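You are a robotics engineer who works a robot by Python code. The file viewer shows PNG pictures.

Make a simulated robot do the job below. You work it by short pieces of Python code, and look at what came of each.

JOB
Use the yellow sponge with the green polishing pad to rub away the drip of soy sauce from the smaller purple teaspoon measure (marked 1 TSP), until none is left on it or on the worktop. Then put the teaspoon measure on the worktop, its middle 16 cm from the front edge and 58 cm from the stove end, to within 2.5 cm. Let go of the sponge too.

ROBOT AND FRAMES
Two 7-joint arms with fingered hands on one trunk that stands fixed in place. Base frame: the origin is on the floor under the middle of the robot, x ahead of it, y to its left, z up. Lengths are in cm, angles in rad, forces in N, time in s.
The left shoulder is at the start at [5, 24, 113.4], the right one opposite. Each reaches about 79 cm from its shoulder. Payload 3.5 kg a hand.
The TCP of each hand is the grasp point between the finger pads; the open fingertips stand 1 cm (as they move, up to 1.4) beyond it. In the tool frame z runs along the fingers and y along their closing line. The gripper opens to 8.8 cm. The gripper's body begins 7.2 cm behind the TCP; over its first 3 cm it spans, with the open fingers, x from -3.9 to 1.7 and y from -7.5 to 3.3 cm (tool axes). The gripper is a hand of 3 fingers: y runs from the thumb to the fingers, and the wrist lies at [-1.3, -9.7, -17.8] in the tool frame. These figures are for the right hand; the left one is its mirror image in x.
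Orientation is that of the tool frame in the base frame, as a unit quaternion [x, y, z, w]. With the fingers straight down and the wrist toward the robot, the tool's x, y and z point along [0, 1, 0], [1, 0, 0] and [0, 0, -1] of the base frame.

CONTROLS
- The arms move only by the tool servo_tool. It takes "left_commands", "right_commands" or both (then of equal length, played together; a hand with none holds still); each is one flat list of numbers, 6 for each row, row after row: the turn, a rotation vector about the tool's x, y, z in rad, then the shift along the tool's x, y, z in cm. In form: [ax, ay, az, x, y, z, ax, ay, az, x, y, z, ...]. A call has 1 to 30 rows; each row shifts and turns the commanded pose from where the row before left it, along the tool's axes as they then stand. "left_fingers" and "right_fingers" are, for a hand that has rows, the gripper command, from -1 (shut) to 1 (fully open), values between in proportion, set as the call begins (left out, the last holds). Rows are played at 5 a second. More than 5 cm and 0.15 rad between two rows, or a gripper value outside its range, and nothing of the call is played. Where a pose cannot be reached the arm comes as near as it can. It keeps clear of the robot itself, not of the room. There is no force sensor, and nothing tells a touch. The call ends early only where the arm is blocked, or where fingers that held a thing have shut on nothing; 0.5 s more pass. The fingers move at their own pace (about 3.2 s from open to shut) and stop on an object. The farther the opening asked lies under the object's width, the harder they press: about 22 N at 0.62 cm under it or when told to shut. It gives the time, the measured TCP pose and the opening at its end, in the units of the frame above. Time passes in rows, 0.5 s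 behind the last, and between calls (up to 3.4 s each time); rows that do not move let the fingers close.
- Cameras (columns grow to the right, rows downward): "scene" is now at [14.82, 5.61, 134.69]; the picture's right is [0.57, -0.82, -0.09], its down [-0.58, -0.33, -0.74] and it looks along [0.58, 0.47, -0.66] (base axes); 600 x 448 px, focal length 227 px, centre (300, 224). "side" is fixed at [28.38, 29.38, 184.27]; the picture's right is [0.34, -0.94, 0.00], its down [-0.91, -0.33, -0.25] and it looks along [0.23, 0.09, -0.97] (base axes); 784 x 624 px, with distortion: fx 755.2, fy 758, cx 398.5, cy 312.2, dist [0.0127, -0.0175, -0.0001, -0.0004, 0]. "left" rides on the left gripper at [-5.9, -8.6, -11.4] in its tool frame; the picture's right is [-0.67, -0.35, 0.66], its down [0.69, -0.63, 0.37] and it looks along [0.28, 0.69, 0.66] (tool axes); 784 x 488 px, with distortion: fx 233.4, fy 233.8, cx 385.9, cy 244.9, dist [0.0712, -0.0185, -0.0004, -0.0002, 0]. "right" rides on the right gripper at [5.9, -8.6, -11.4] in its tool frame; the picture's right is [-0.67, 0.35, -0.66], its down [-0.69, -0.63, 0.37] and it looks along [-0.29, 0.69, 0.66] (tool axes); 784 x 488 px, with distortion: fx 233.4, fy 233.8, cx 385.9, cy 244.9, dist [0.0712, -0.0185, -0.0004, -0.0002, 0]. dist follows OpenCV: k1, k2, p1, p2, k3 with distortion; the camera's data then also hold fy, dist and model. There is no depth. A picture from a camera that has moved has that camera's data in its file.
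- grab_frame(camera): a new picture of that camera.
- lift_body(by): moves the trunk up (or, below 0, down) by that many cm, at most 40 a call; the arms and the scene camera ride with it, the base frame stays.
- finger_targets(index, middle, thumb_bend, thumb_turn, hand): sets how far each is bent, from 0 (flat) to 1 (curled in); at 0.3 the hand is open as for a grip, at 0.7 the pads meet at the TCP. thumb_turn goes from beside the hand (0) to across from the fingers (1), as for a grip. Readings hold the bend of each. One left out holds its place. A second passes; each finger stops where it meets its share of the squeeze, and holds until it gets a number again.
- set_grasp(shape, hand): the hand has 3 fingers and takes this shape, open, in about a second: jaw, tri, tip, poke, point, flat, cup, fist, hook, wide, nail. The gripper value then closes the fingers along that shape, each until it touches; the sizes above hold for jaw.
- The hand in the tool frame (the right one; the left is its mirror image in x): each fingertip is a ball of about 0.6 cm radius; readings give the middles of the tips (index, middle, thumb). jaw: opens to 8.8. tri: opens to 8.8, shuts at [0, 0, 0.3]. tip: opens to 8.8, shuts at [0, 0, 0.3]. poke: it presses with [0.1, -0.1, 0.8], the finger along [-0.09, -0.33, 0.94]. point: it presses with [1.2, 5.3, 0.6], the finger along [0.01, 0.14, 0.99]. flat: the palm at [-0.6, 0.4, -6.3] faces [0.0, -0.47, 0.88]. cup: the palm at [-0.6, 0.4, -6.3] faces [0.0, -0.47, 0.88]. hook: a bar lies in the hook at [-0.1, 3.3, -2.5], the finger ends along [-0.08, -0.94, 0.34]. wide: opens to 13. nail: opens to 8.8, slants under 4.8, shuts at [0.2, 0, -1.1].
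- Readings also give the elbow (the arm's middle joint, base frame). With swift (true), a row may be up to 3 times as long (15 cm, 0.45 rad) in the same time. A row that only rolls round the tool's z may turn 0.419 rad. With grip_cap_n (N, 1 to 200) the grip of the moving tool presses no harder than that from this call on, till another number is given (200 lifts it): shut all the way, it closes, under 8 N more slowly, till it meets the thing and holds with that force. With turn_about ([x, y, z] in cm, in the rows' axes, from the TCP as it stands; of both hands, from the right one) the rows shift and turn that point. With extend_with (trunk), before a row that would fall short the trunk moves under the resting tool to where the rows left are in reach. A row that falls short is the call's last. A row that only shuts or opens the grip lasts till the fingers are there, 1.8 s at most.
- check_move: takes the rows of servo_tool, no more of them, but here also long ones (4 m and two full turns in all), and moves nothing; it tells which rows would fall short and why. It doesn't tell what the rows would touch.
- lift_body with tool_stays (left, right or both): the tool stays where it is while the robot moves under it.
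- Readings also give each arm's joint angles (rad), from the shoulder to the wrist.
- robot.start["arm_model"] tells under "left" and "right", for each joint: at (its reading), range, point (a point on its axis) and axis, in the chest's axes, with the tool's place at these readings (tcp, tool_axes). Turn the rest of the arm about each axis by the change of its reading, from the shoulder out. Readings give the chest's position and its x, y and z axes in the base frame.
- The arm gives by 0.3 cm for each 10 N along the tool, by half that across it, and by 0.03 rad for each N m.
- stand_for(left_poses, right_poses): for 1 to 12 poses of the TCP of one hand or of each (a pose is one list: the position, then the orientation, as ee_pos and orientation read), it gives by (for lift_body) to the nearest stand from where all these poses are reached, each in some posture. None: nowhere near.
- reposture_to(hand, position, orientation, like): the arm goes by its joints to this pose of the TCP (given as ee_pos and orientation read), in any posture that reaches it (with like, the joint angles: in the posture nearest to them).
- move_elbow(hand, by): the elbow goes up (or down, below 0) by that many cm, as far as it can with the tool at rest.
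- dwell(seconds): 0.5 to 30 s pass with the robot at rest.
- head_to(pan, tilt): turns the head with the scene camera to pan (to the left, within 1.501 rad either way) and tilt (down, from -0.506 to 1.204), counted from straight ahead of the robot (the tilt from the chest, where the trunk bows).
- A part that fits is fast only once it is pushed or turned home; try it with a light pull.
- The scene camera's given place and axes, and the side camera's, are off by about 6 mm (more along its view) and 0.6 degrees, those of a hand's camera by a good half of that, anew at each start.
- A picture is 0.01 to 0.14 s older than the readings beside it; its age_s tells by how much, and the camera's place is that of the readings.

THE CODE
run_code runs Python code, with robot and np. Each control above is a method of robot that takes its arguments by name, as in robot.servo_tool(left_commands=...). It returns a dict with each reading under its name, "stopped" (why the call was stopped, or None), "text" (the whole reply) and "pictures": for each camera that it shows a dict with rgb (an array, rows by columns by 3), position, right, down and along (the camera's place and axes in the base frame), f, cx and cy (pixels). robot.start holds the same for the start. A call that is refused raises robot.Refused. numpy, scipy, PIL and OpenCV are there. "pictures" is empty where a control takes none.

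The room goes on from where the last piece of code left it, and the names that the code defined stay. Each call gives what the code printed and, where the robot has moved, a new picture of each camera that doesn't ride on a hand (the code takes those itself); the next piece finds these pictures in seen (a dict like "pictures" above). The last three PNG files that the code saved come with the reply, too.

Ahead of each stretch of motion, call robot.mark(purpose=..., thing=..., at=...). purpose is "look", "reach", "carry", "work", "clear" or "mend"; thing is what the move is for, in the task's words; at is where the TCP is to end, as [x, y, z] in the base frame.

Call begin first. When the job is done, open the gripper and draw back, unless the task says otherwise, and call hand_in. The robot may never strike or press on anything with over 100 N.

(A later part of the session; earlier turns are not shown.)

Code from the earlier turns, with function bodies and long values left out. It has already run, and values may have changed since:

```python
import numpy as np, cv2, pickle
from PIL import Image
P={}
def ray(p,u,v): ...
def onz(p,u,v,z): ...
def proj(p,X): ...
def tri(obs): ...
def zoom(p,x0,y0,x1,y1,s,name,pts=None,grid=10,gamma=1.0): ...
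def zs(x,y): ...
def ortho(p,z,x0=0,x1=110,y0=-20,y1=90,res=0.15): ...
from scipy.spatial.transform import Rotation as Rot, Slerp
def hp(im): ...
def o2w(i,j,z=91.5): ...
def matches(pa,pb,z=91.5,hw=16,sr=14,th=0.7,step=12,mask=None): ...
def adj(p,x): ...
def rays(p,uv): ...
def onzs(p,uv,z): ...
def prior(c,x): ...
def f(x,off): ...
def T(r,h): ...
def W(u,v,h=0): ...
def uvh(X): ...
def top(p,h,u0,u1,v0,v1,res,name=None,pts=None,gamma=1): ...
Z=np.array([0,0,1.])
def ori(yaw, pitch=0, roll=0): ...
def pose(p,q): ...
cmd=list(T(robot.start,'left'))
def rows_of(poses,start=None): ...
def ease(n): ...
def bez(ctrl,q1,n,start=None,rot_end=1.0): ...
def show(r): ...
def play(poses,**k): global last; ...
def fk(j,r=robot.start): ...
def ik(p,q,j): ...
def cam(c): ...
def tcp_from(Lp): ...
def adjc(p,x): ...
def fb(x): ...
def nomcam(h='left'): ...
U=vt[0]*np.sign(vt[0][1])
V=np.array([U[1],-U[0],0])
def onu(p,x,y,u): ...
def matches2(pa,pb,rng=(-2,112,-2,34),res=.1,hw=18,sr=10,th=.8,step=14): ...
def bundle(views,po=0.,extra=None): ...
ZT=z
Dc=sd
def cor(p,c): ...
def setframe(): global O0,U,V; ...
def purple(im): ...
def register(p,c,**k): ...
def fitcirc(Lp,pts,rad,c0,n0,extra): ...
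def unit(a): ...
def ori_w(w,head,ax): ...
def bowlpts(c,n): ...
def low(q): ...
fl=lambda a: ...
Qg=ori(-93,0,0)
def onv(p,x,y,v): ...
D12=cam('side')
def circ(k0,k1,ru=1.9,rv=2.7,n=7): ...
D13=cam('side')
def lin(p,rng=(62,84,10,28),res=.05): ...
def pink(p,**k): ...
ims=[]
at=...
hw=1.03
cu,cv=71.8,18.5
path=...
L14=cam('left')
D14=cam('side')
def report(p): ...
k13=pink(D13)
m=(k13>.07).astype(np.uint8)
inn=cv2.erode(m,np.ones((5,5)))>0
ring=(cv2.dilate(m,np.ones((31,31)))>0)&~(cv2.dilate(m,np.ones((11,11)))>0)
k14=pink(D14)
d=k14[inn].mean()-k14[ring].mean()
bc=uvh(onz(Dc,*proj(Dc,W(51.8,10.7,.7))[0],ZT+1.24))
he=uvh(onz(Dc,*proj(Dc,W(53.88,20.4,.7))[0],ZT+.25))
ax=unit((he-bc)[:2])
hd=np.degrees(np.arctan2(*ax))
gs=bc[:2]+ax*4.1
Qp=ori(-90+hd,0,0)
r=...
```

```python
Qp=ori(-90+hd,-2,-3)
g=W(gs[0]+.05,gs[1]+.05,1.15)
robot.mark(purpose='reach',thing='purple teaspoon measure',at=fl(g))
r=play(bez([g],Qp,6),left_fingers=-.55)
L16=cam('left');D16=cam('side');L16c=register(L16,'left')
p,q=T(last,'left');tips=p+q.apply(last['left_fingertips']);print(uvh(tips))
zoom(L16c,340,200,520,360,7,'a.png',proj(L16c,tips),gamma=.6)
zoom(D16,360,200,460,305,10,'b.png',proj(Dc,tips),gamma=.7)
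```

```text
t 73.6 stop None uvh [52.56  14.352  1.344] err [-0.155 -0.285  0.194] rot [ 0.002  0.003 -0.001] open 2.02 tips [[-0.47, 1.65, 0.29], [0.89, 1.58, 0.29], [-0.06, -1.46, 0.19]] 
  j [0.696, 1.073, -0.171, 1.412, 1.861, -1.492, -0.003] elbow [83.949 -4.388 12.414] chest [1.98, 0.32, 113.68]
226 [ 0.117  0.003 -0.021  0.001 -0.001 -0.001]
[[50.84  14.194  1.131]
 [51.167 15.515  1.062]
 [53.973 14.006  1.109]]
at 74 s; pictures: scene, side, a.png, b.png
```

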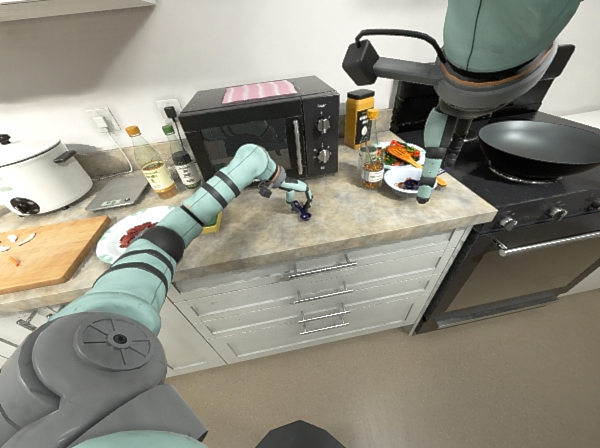

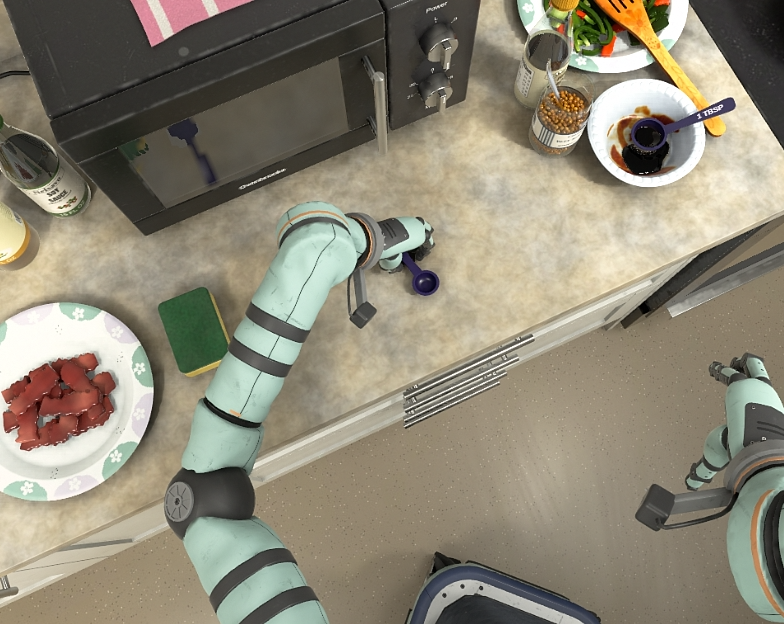

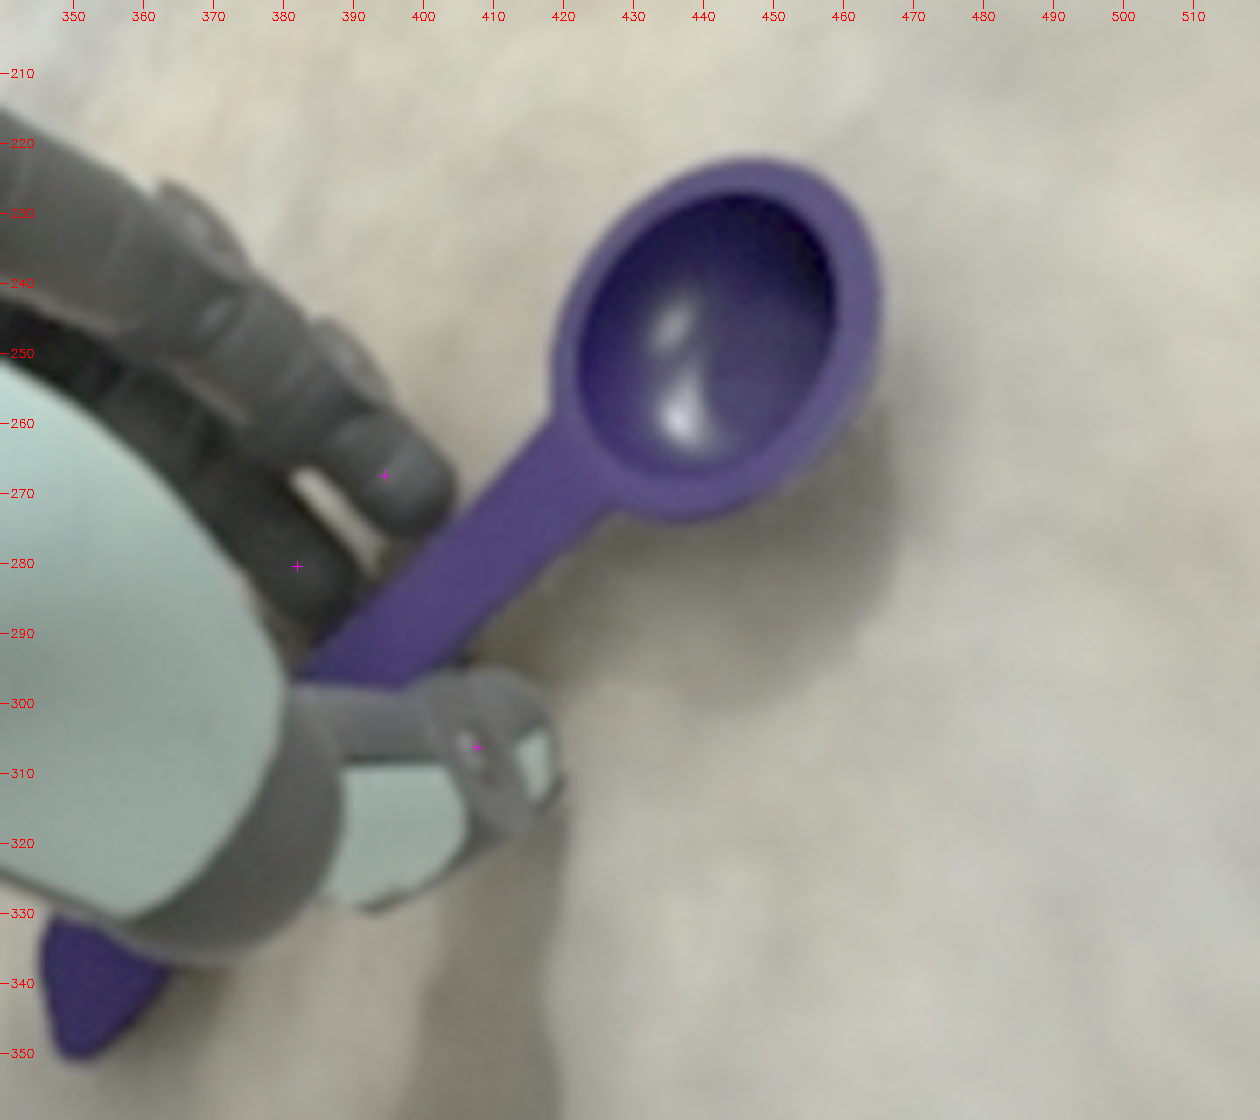

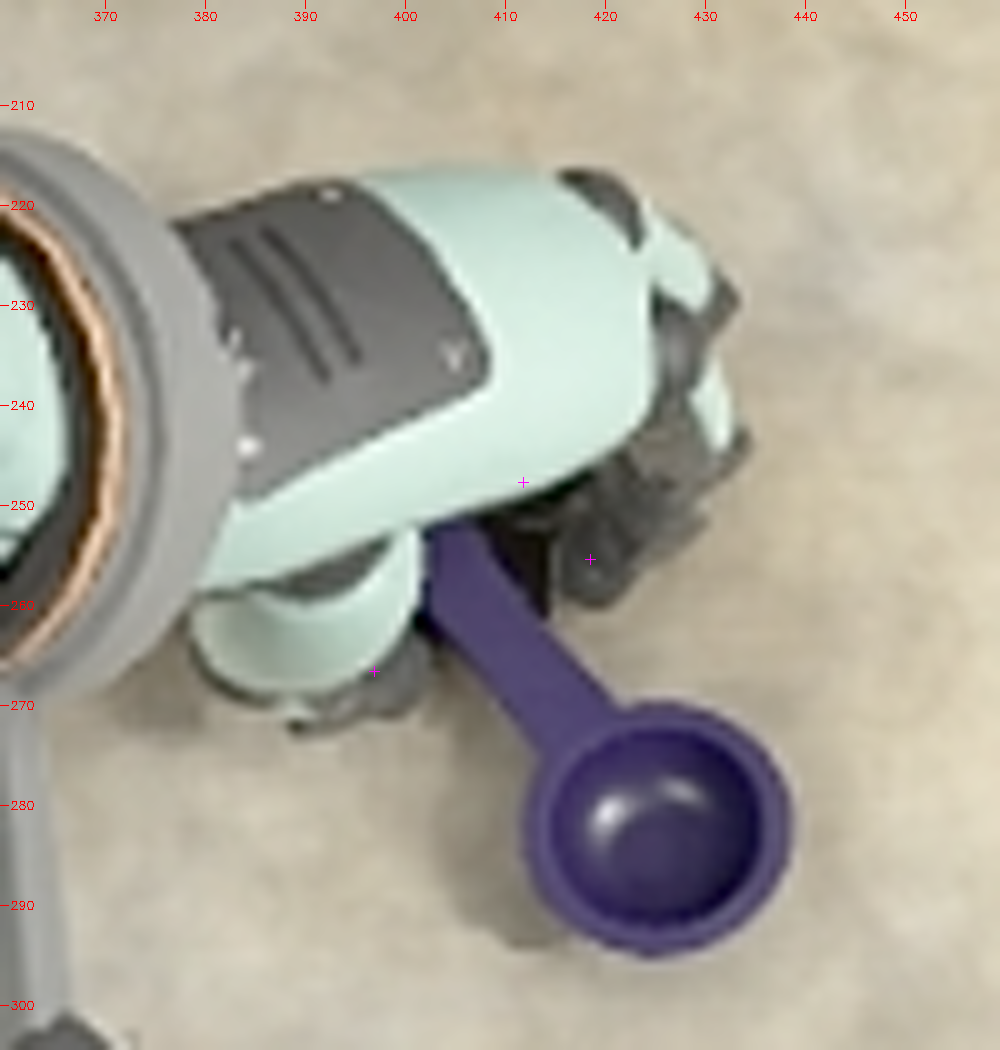

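```python
for nm,a,b in [('index',(398,269.5),(419,256)),('thumb',(409,303.5),(397.5,266.5)),('rim',(442,248),(425.3,282.3))]:
    t=tri([(L16c,*a),(Dc,*b)]);print(nm,uvh(t[0]),t[1])
r=play([(g,Qp)],left_fingers=-1,grip_cap_n=4)
L17=cam('left');D17=cam('side')
zoom(L17,340,200,520,360,7,'a.png',gamma=.6)
zoom(D17,360,200,460,305,10,'b.png',gamma=.7)
```

```text
index [50.729 14.275  0.554] [0.0, 0.0]
thumb [53.868 13.948  1.084] [0.07, 0.07]
rim [51.589 10.555  1.094] [0.06, 0.06]
t 74.8 stop None uvh [52.553 14.359  1.284] err [-0.162 -0.278  0.134] rot [ 0.006  0.001 -0.001] open 1.18 tips [[-0.46, 0.73, 0.2], [0.92, 1.12, 0.22], [0.05, -0.96, 0.11]] 
  j [0.696, 1.073, -0.173, 1.41, 1.861, -1.494, -0.003] elbow [83.949 -4.388 12.414] chest [1.95, 0.35, 113.67]
at 75 s; pictures: scene, side, a.png, b.png
```

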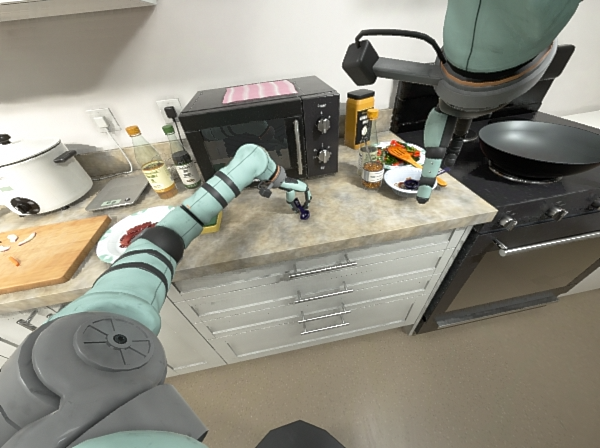

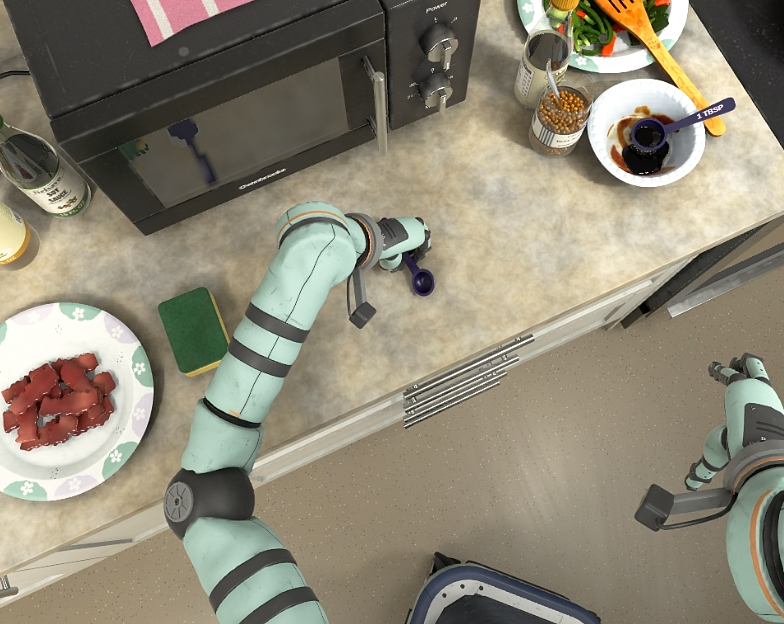

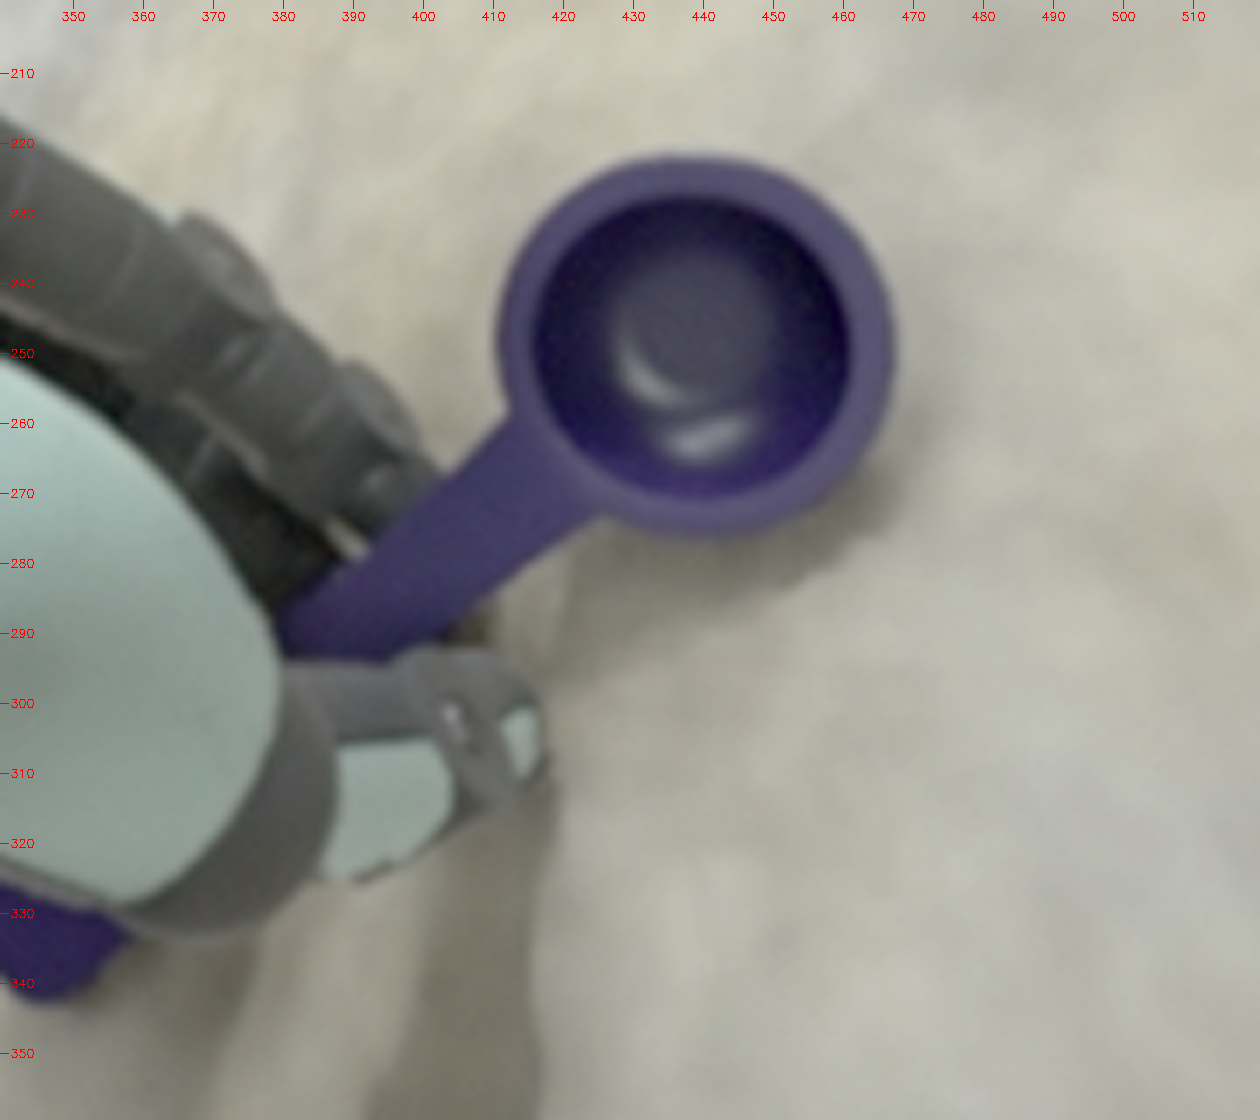

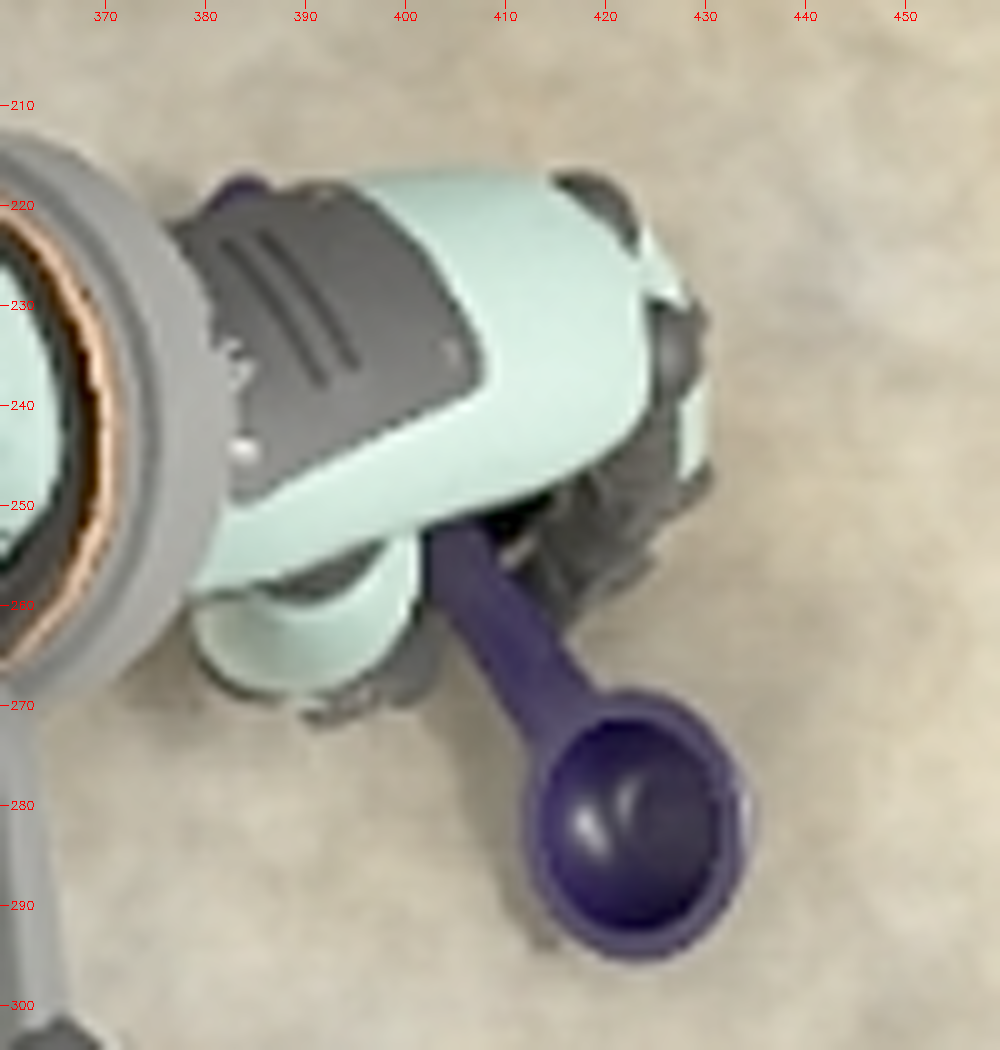

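```python
Qt=ori(-84,18,6)
t=W(58.3,16.2,2.2)
robot.mark(purpose='carry',thing='purple teaspoon measure',at=fl(W(58.3,16.2,1.35)))
r=play(bez([g+Z*2.2,t+Z*1.2,t],Qt,9))
L18=cam('left');D18=cam('side');S18=cam('scene');L18c=register(L18,'left')
zoom(L18,340,200,520,360,7,'a.png',gamma=.6)
zoom(D18,320,190,440,320,8,'b.png',gamma=.7)
zoom(S18,245,165,325,235,14,'c.png',gamma=.6)
```

```text
t 77.1 stop None uvh [57.956 16.024  2.234] err [-0.344 -0.176  0.034] rot [-0.001 -0.004  0.   ] open 0.51 tips [[-0.52, 0.48, 0.26], [0.89, 0.68, 0.33], [-0.02, -0.8, 0.2]] 
  j [0.84, 1.182, -0.353, 1.379, 1.892, -1.792, 0.037] elbow [83.349 -3.136 16.214] chest [2.0, 0.34, 113.68]
220 [ 0.107 -0.298 -0.045  0.002 -0.     0.001]
at 77 s; pictures: scene, side, a.png, b.png, c.png
```

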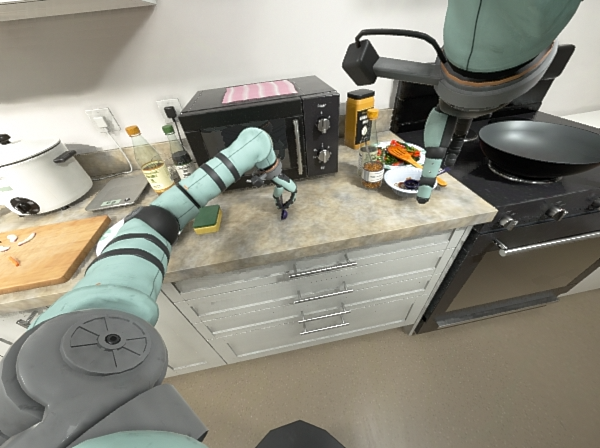

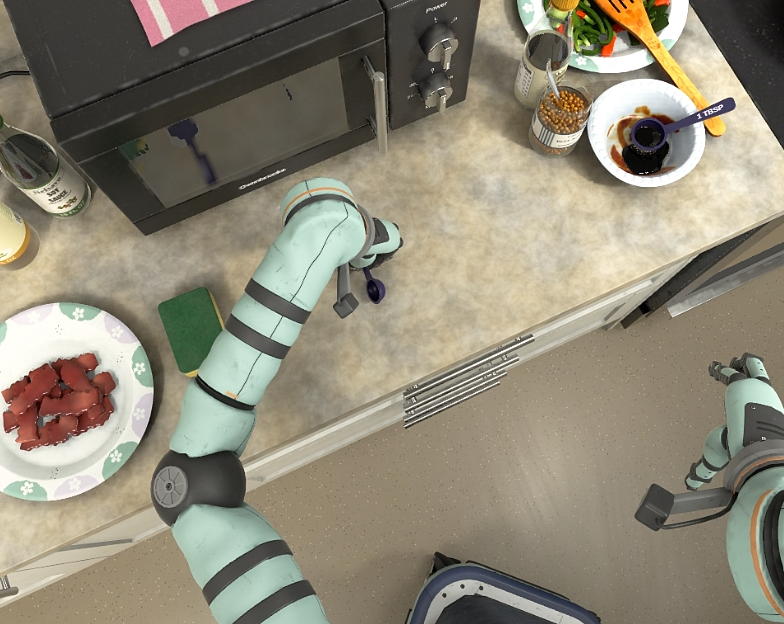

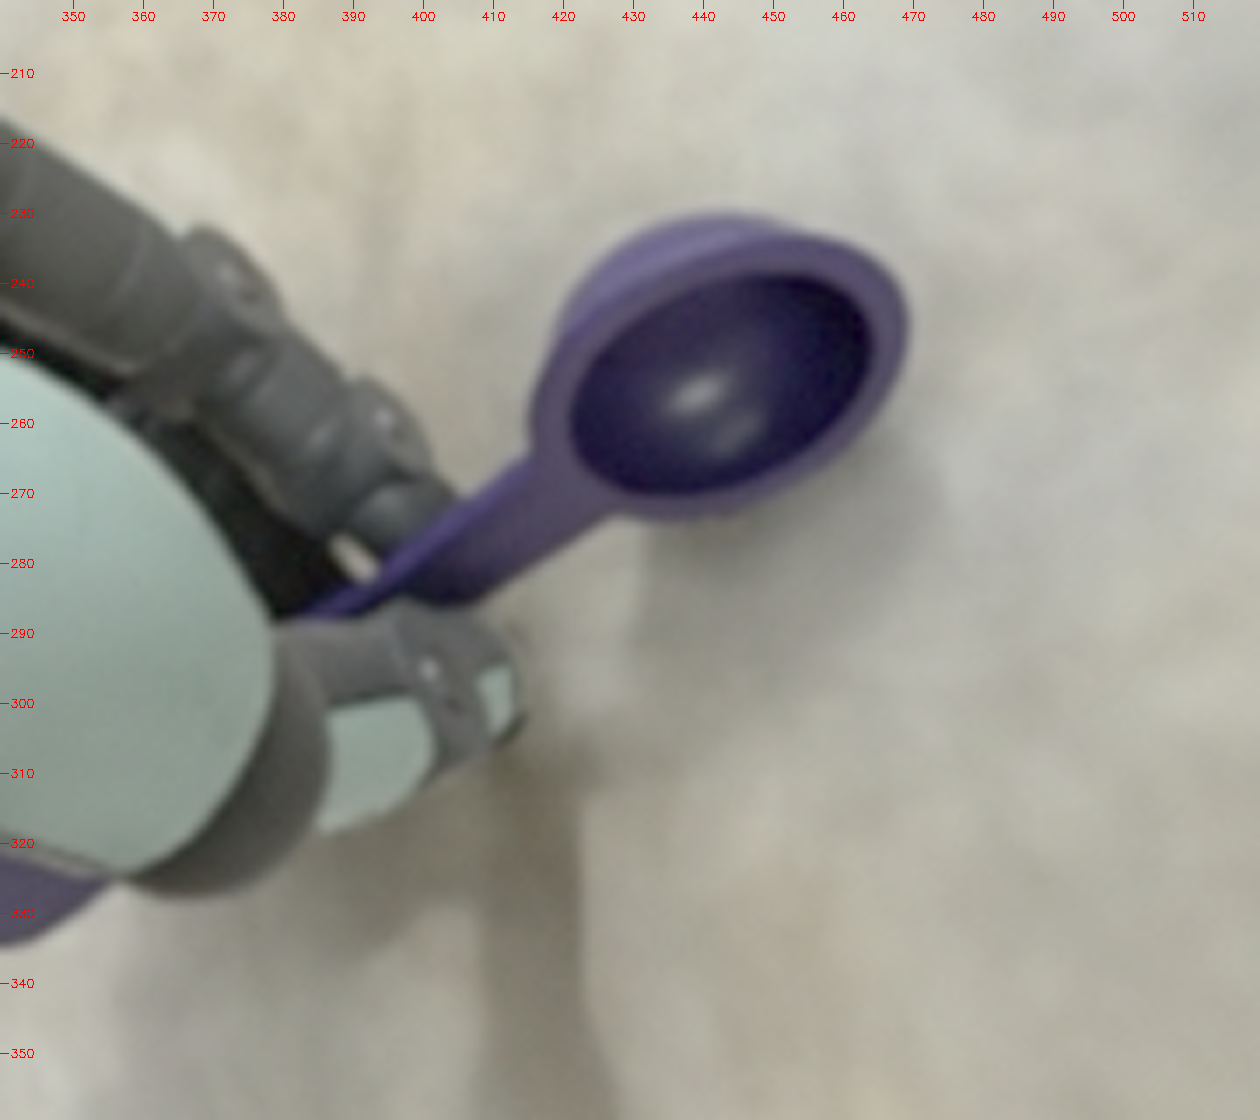

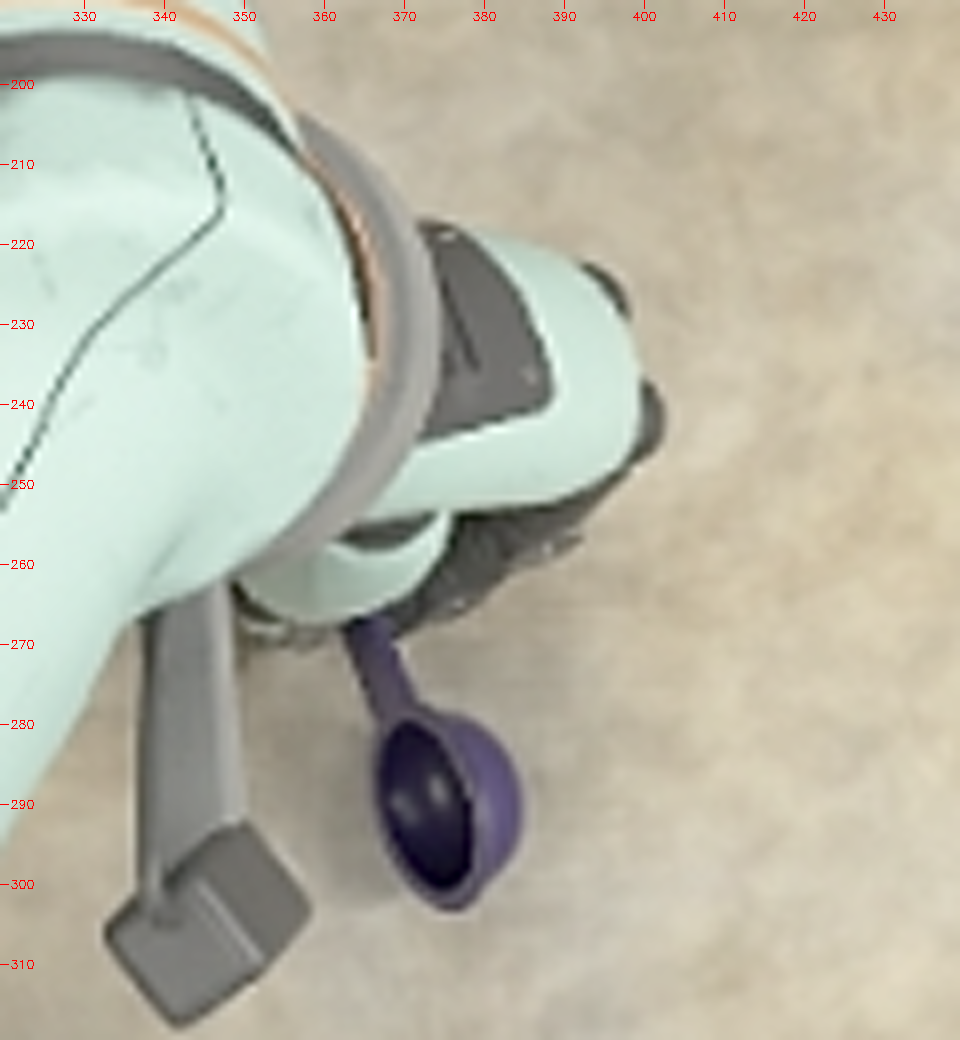

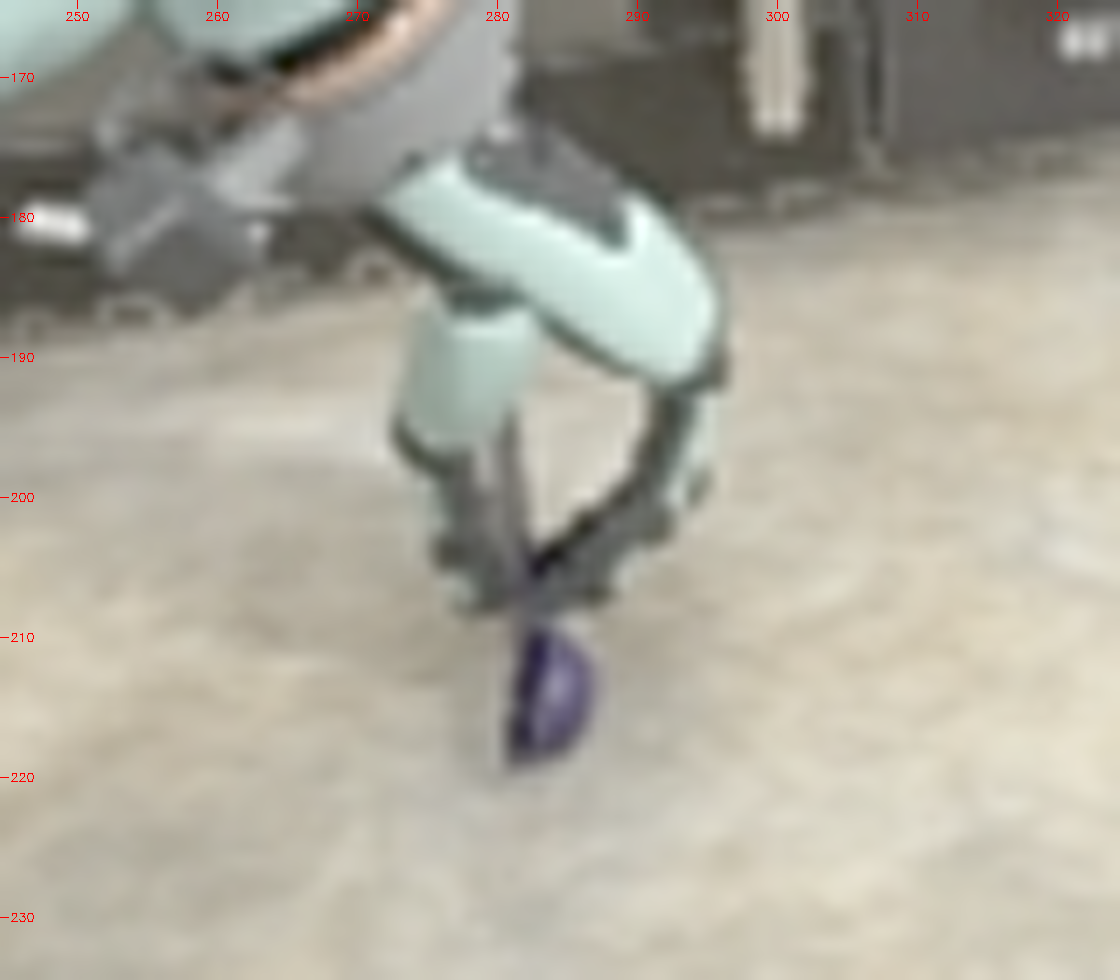

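```python
inner2=np.array([(421,260),(424.5,251),(434,243.5),(443,239.8),(452,238.7),(460.5,241.5),(464,248),(461.5,256),(454,263.7),(444,268.7),(434,270.3),(425,267.5)])
c,n=fitcirc(L18c,inner2,1.33,W(58,12,2),U+.3*Z,lambda c,n:proj(Dc,c)[0]-[372.8,290.3])
print(uvh(c),n@U,n@V,n[2])
ct=cmd[1].inv().apply(c-cmd[0]);nt=cmd[1].inv().apply(n);print(ct,nt)
d=rays(L18c,[(410,275.5)])[0];hpnt=L18c['position']+d*((c-L18c['position'])@n)/(d@n);hax=unit(hpnt-c);print(uvh(hpnt),uvh(c+10.2*hax),proj(cor(S18,'scene'),c+10.2*hax),proj(L18c,c+10.2*hax))
ht=cmd[1].inv().apply(c+10.2*hax-cmd[0])
for pit,rl in [(18,6),(35,3),(40,3)]:
    q=ori(-84,pit,rl);print(pit,'tilt',np.degrees(np.arccos(q.apply(nt)[2])),'bowl',low(q)[2],'end',q.apply(ht)[2],'tips',q.apply([[-.52,.5,.45],[.89,.68,.45]])[:,2]-.55)
```

```text
[ 0.026  0.319 -0.26  -0.144  0.134  0.137  0.077 -0.115 -0.017  0.071
  0.149 -0.23   0.    -0.11   0.226]
[58.16  12.181  2.089] 0.9141041829245611 0.02236726014164281 0.4048697683615279
[-4.009 -0.233 -0.228] [ 0.128 -0.987 -0.092]
[57.93  14.525  2.48 ] [57.175 22.195  3.76 ] [[280.671 190.008]] [[322.328 330.454]]
18 tilt 66.1170335851392 bowl -1.6872083789885735 end 1.5600475541447167 tips [-1.182 -1.097]
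35 tilt 49.67505580230492 bowl -1.2869614582693942 end 0.7287252990307681 tips [-1.227 -1.27 ]
40 tilt 44.74605831113697 bowl -1.2687102307898621 end 0.5561544654912256 tips [-1.236 -1.296]
at 77 s; pictures: none, as the robot has not moved
```

```python
Qd=ori(-84,37,1);pd=W(59.1,16.2,1.3)
robot.mark(purpose='carry',thing='purple teaspoon measure',at=fl(pd))
r=play(bez([W(59.0,16.2,2.0),pd],Qd,6,rot_end=.85))
robot.mark(purpose='clear',thing='purple teaspoon measure',at=fl(W(58.3,16.0,6)))
Qe=ori(-84,5,2);sl=Slerp([0,1],Rot.concatenate([Qd,Qe]))
path=[(W(59.1+du,16.2,h),sl(t)) for du,h,t in [(0,1.6,.08),(-.15,1.75,.25),(-.4,1.7,.47),(-.65,1.62,.7),(-.85,1.55,.9),(-.9,1.55,1)]]
r=play(path,left_fingers=-.35,grip_cap_n=200)
L19=cam('left');zoom(L19,320,190,520,370,6,'a.png',gamma=.6)
```

```text
t 78.6 stop None uvh [58.862 16.136  1.644] err [-0.238 -0.064  0.344] rot [0.001 0.004 0.004] open 0.41 tips [[-0.51, 0.44, 0.28], [0.88, 0.62, 0.2], [-0.2, -0.62, 0.17]] 
  j [1.096, 1.08, -0.613, 1.112, 1.984, -2.143, 0.199] elbow [77.24  -1.93  18.524] chest [1.96, -0.0, 113.66]
t 80.3 stop None uvh [57.985 15.981  1.844] err [-0.215 -0.219  0.294] rot [ 0.003 -0.005  0.003] open 2.79 tips [[-0.51, 1.98, 0.3], [0.93, 2.09, 0.3], [0.06, -2.07, 0.34]] 
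  j [0.679, 1.185, -0.192, 1.388, 1.951, -1.593, -0.12] elbow [86.254 -4.15  14.634] chest [1.97, 0.28, 113.71]
at 80 s; pictures: scene, side, a.png
```

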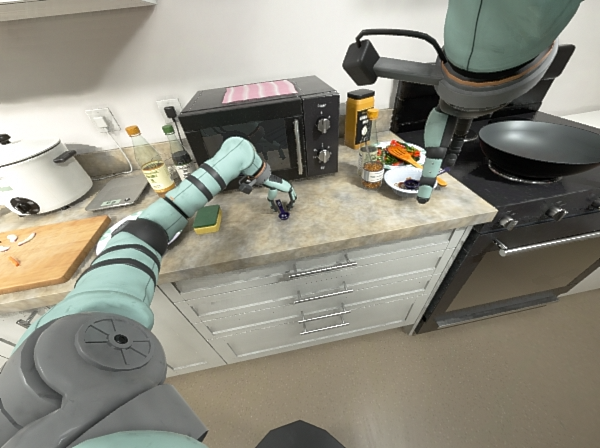

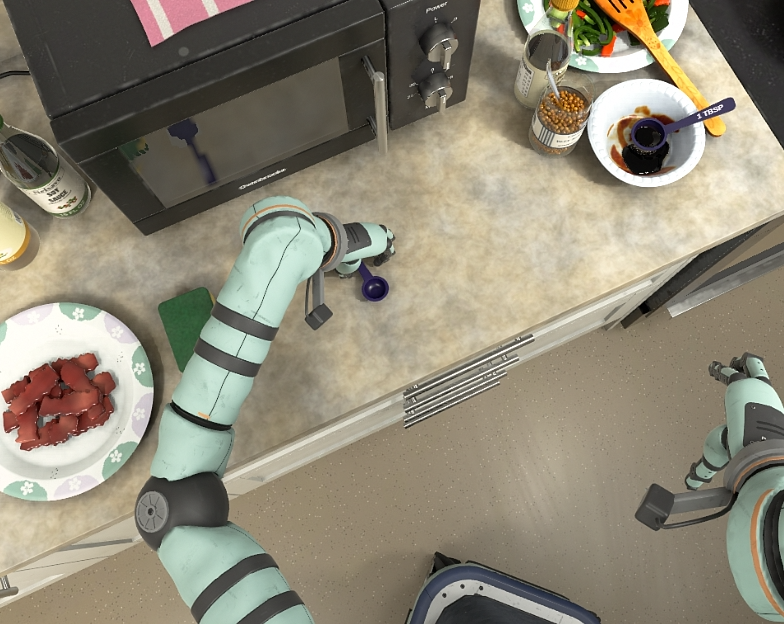

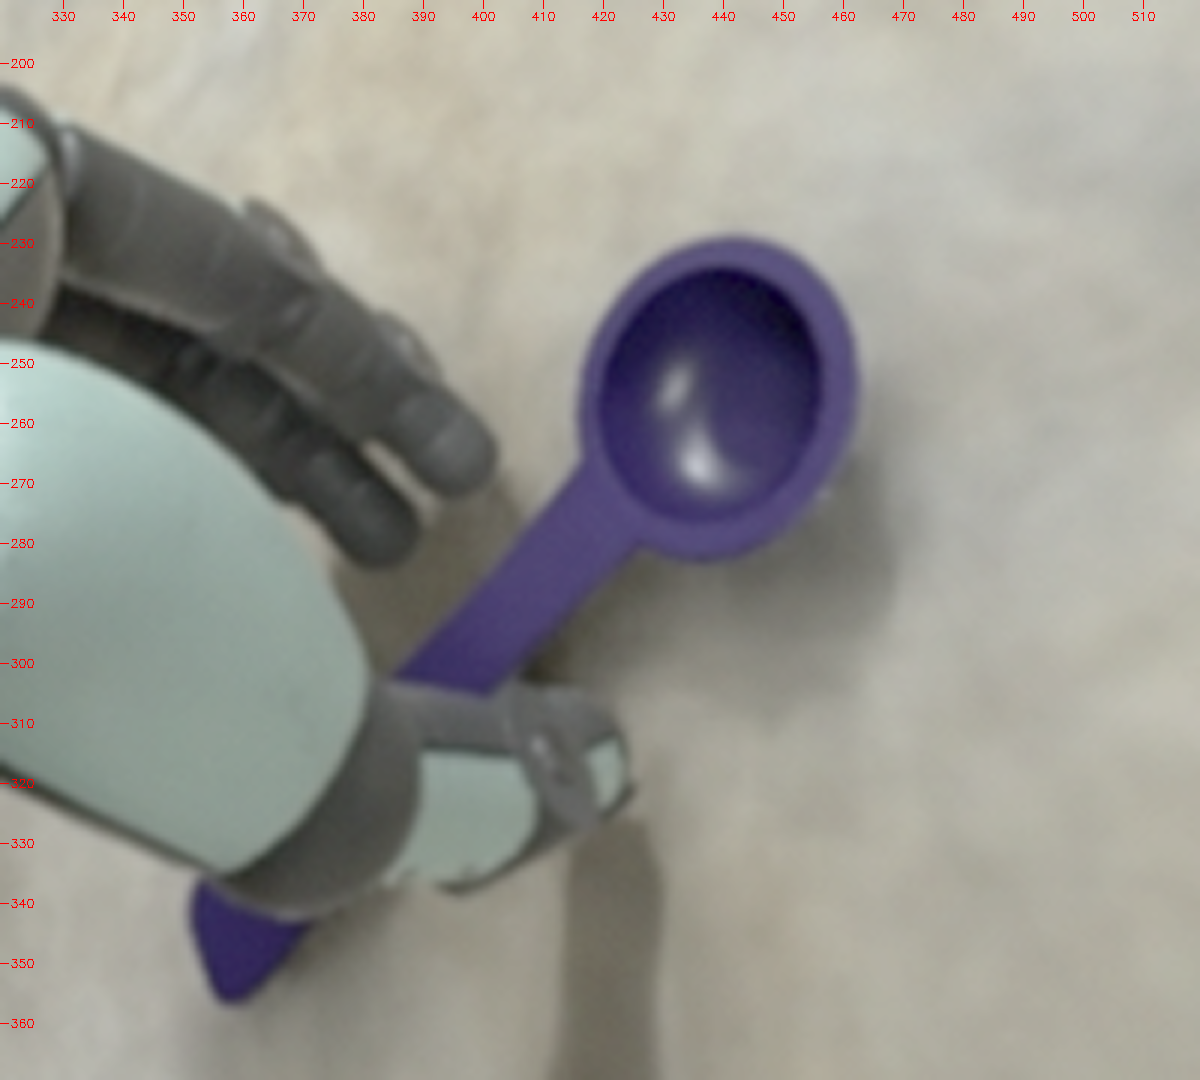

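```python
print('bowl',uvh(onz(Dc,374.7,288.5,ZT+1.24)))
t=W(66,-1,22)
robot.mark(purpose='clear',thing='purple teaspoon measure',at=fl(t))
r=play(bez([W(58.2,16,13),t],ori(-65,0,0),12),left_fingers=1)
D20=cam('side');S20=cam('scene');Df=cor(D20,'side')
im=top(Df,.7,48,68,6,26,.02);mk=purple(im)&(im.mean(2)<120)
n_,lab,st_,_=cv2.connectedComponentsWithStats(mk.astype(np.uint8));i,j=np.where(lab==1+st_[1:,4].argmax())
uu,vv=68-j*.02,26-i*.02;print('bbox mid',(uu.min()+uu.max())/2,(vv.min()+vv.max())/2,'centroid',uu.mean(),vv.mean(),'len',np.ptp(vv))
top(Df,0,-5,120,-10,55,.09,'a.png',[(58,16)])
top(Df,0,48,90,6,30,.03,'b.png',[(58,16)])
k=pink(D20,rng=(48,90,6,30),res=.05)
df=np.clip(np.abs(D20['rgb'].astype(float)*P['side']['rgb'][:200].mean()/D20['rgb'][:200].mean()-P['side']['rgb'])*3,0,255).astype(np.uint8)
kk=cv2.resize(np.clip((k+.1)*900,0,255).astype(np.uint8),(784,448))
Image.fromarray(np.vstack([df,np.dstack([kk]*3)])).save('c.png')
```

```text
bowl [57.75  12.548  1.24 ]
t 83.1 stop None uvh [65.736 -1.193 22.124] err [-0.264 -0.193  0.124] rot [-0.003  0.     0.   ] open 8.25 tips [[-0.46, 4.78, 0.37], [0.9, 4.96, 0.49], [0.06, -4.98, 0.1]] 
  j [-0.01, 1.548, 0.841, 2.133, 2.347, -1.838, 0.84] elbow [98.377 -9.822 23.584] chest [1.84, 0.17, 113.69]
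bbox mid 57.85 16.78 centroid 58.09909580100707 15.873154539364208 len 11.4
at 83 s; pictures: scene, side, a.png, b.png, c.png
```

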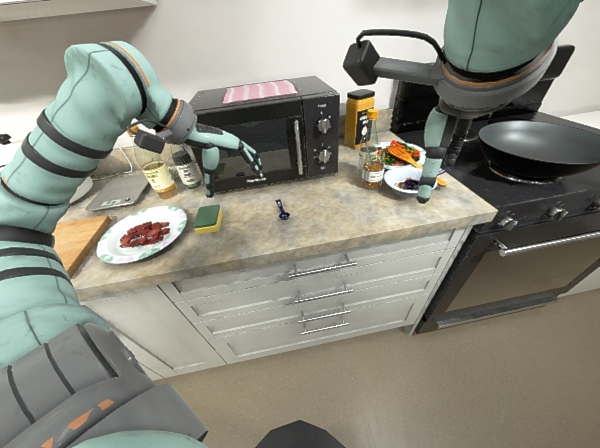

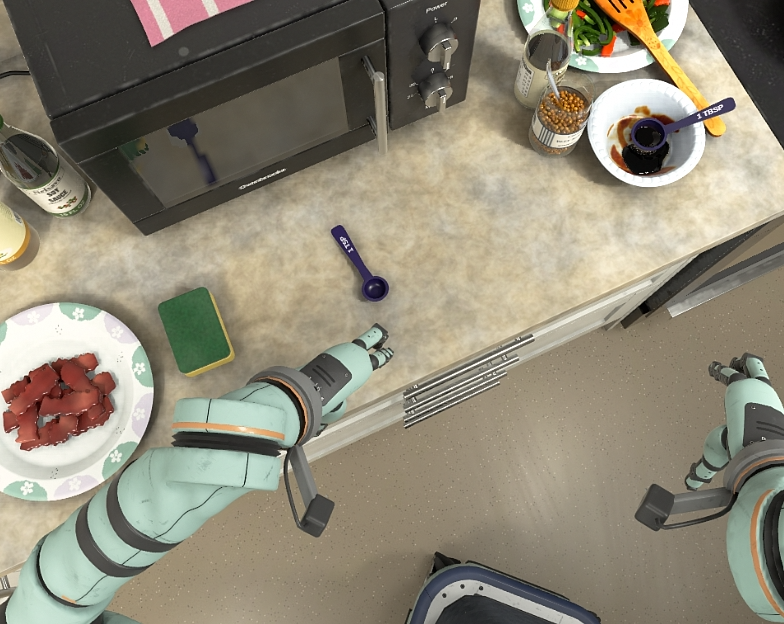

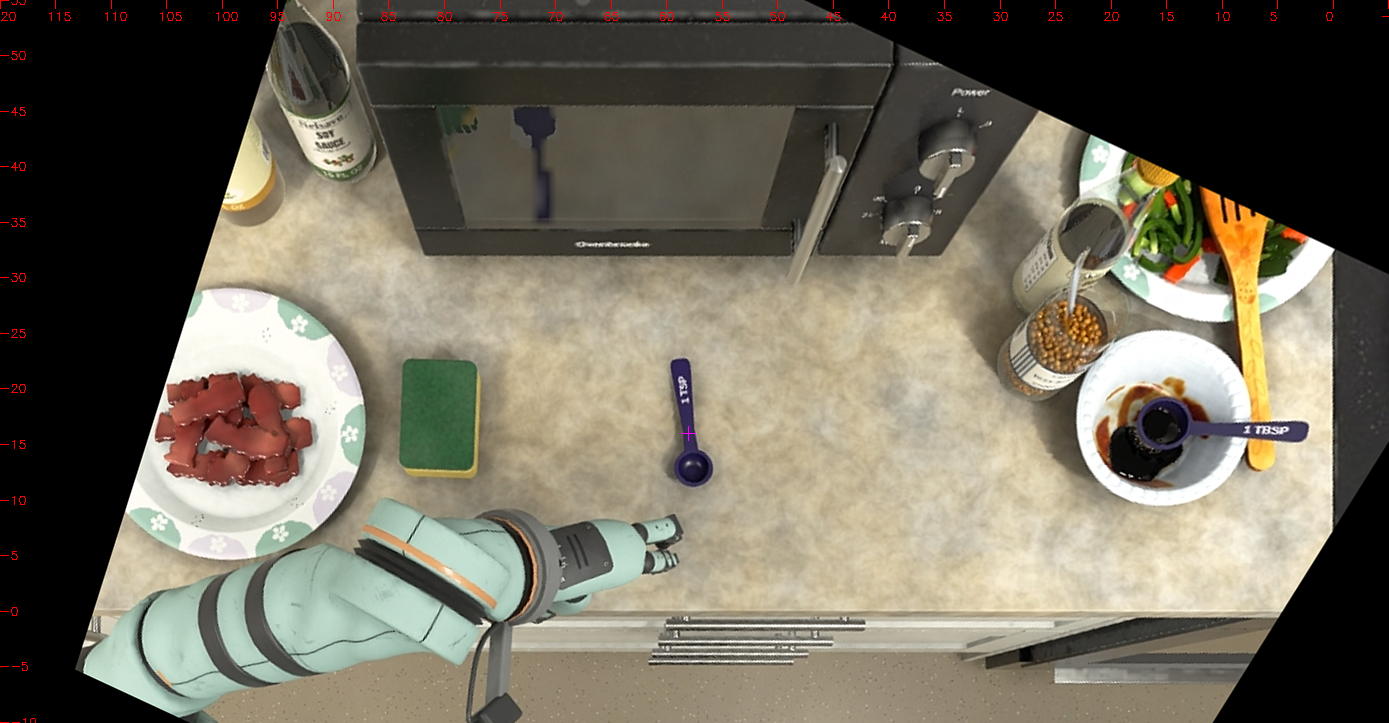

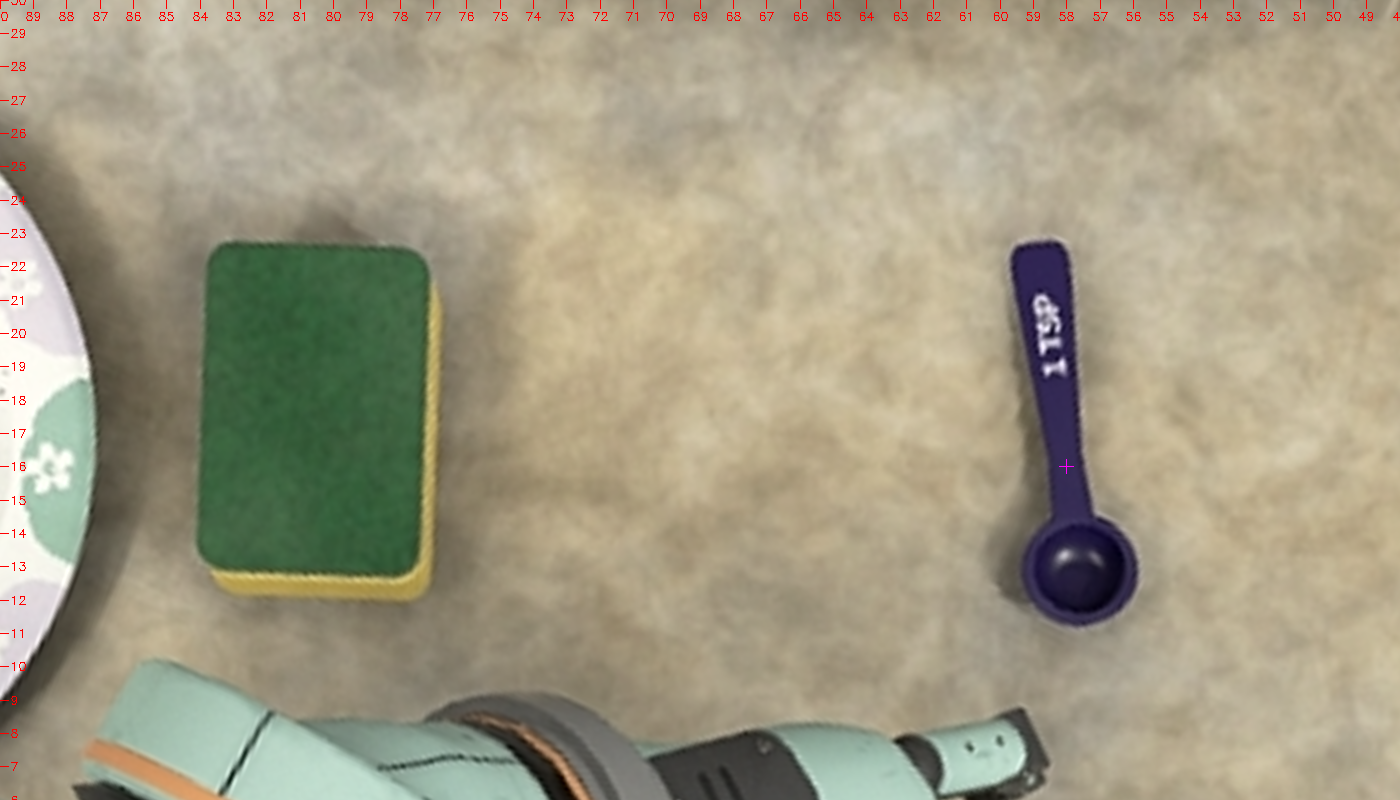

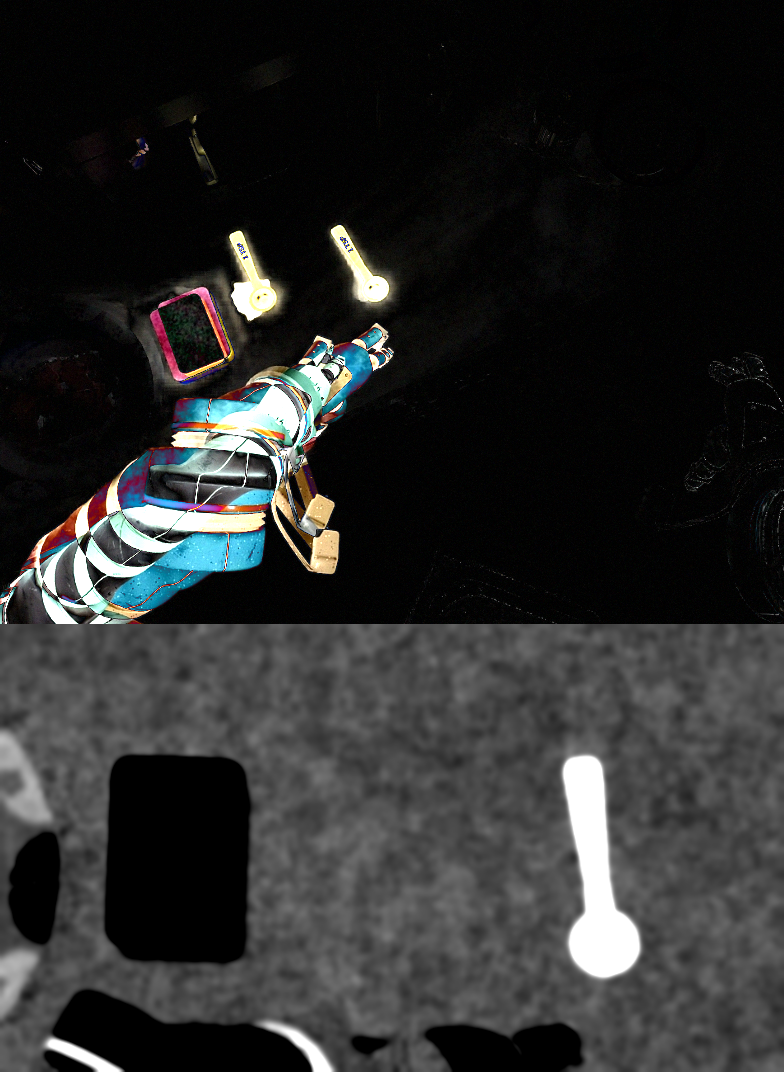

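Request:
hand_in()

```text
Handed in.
```

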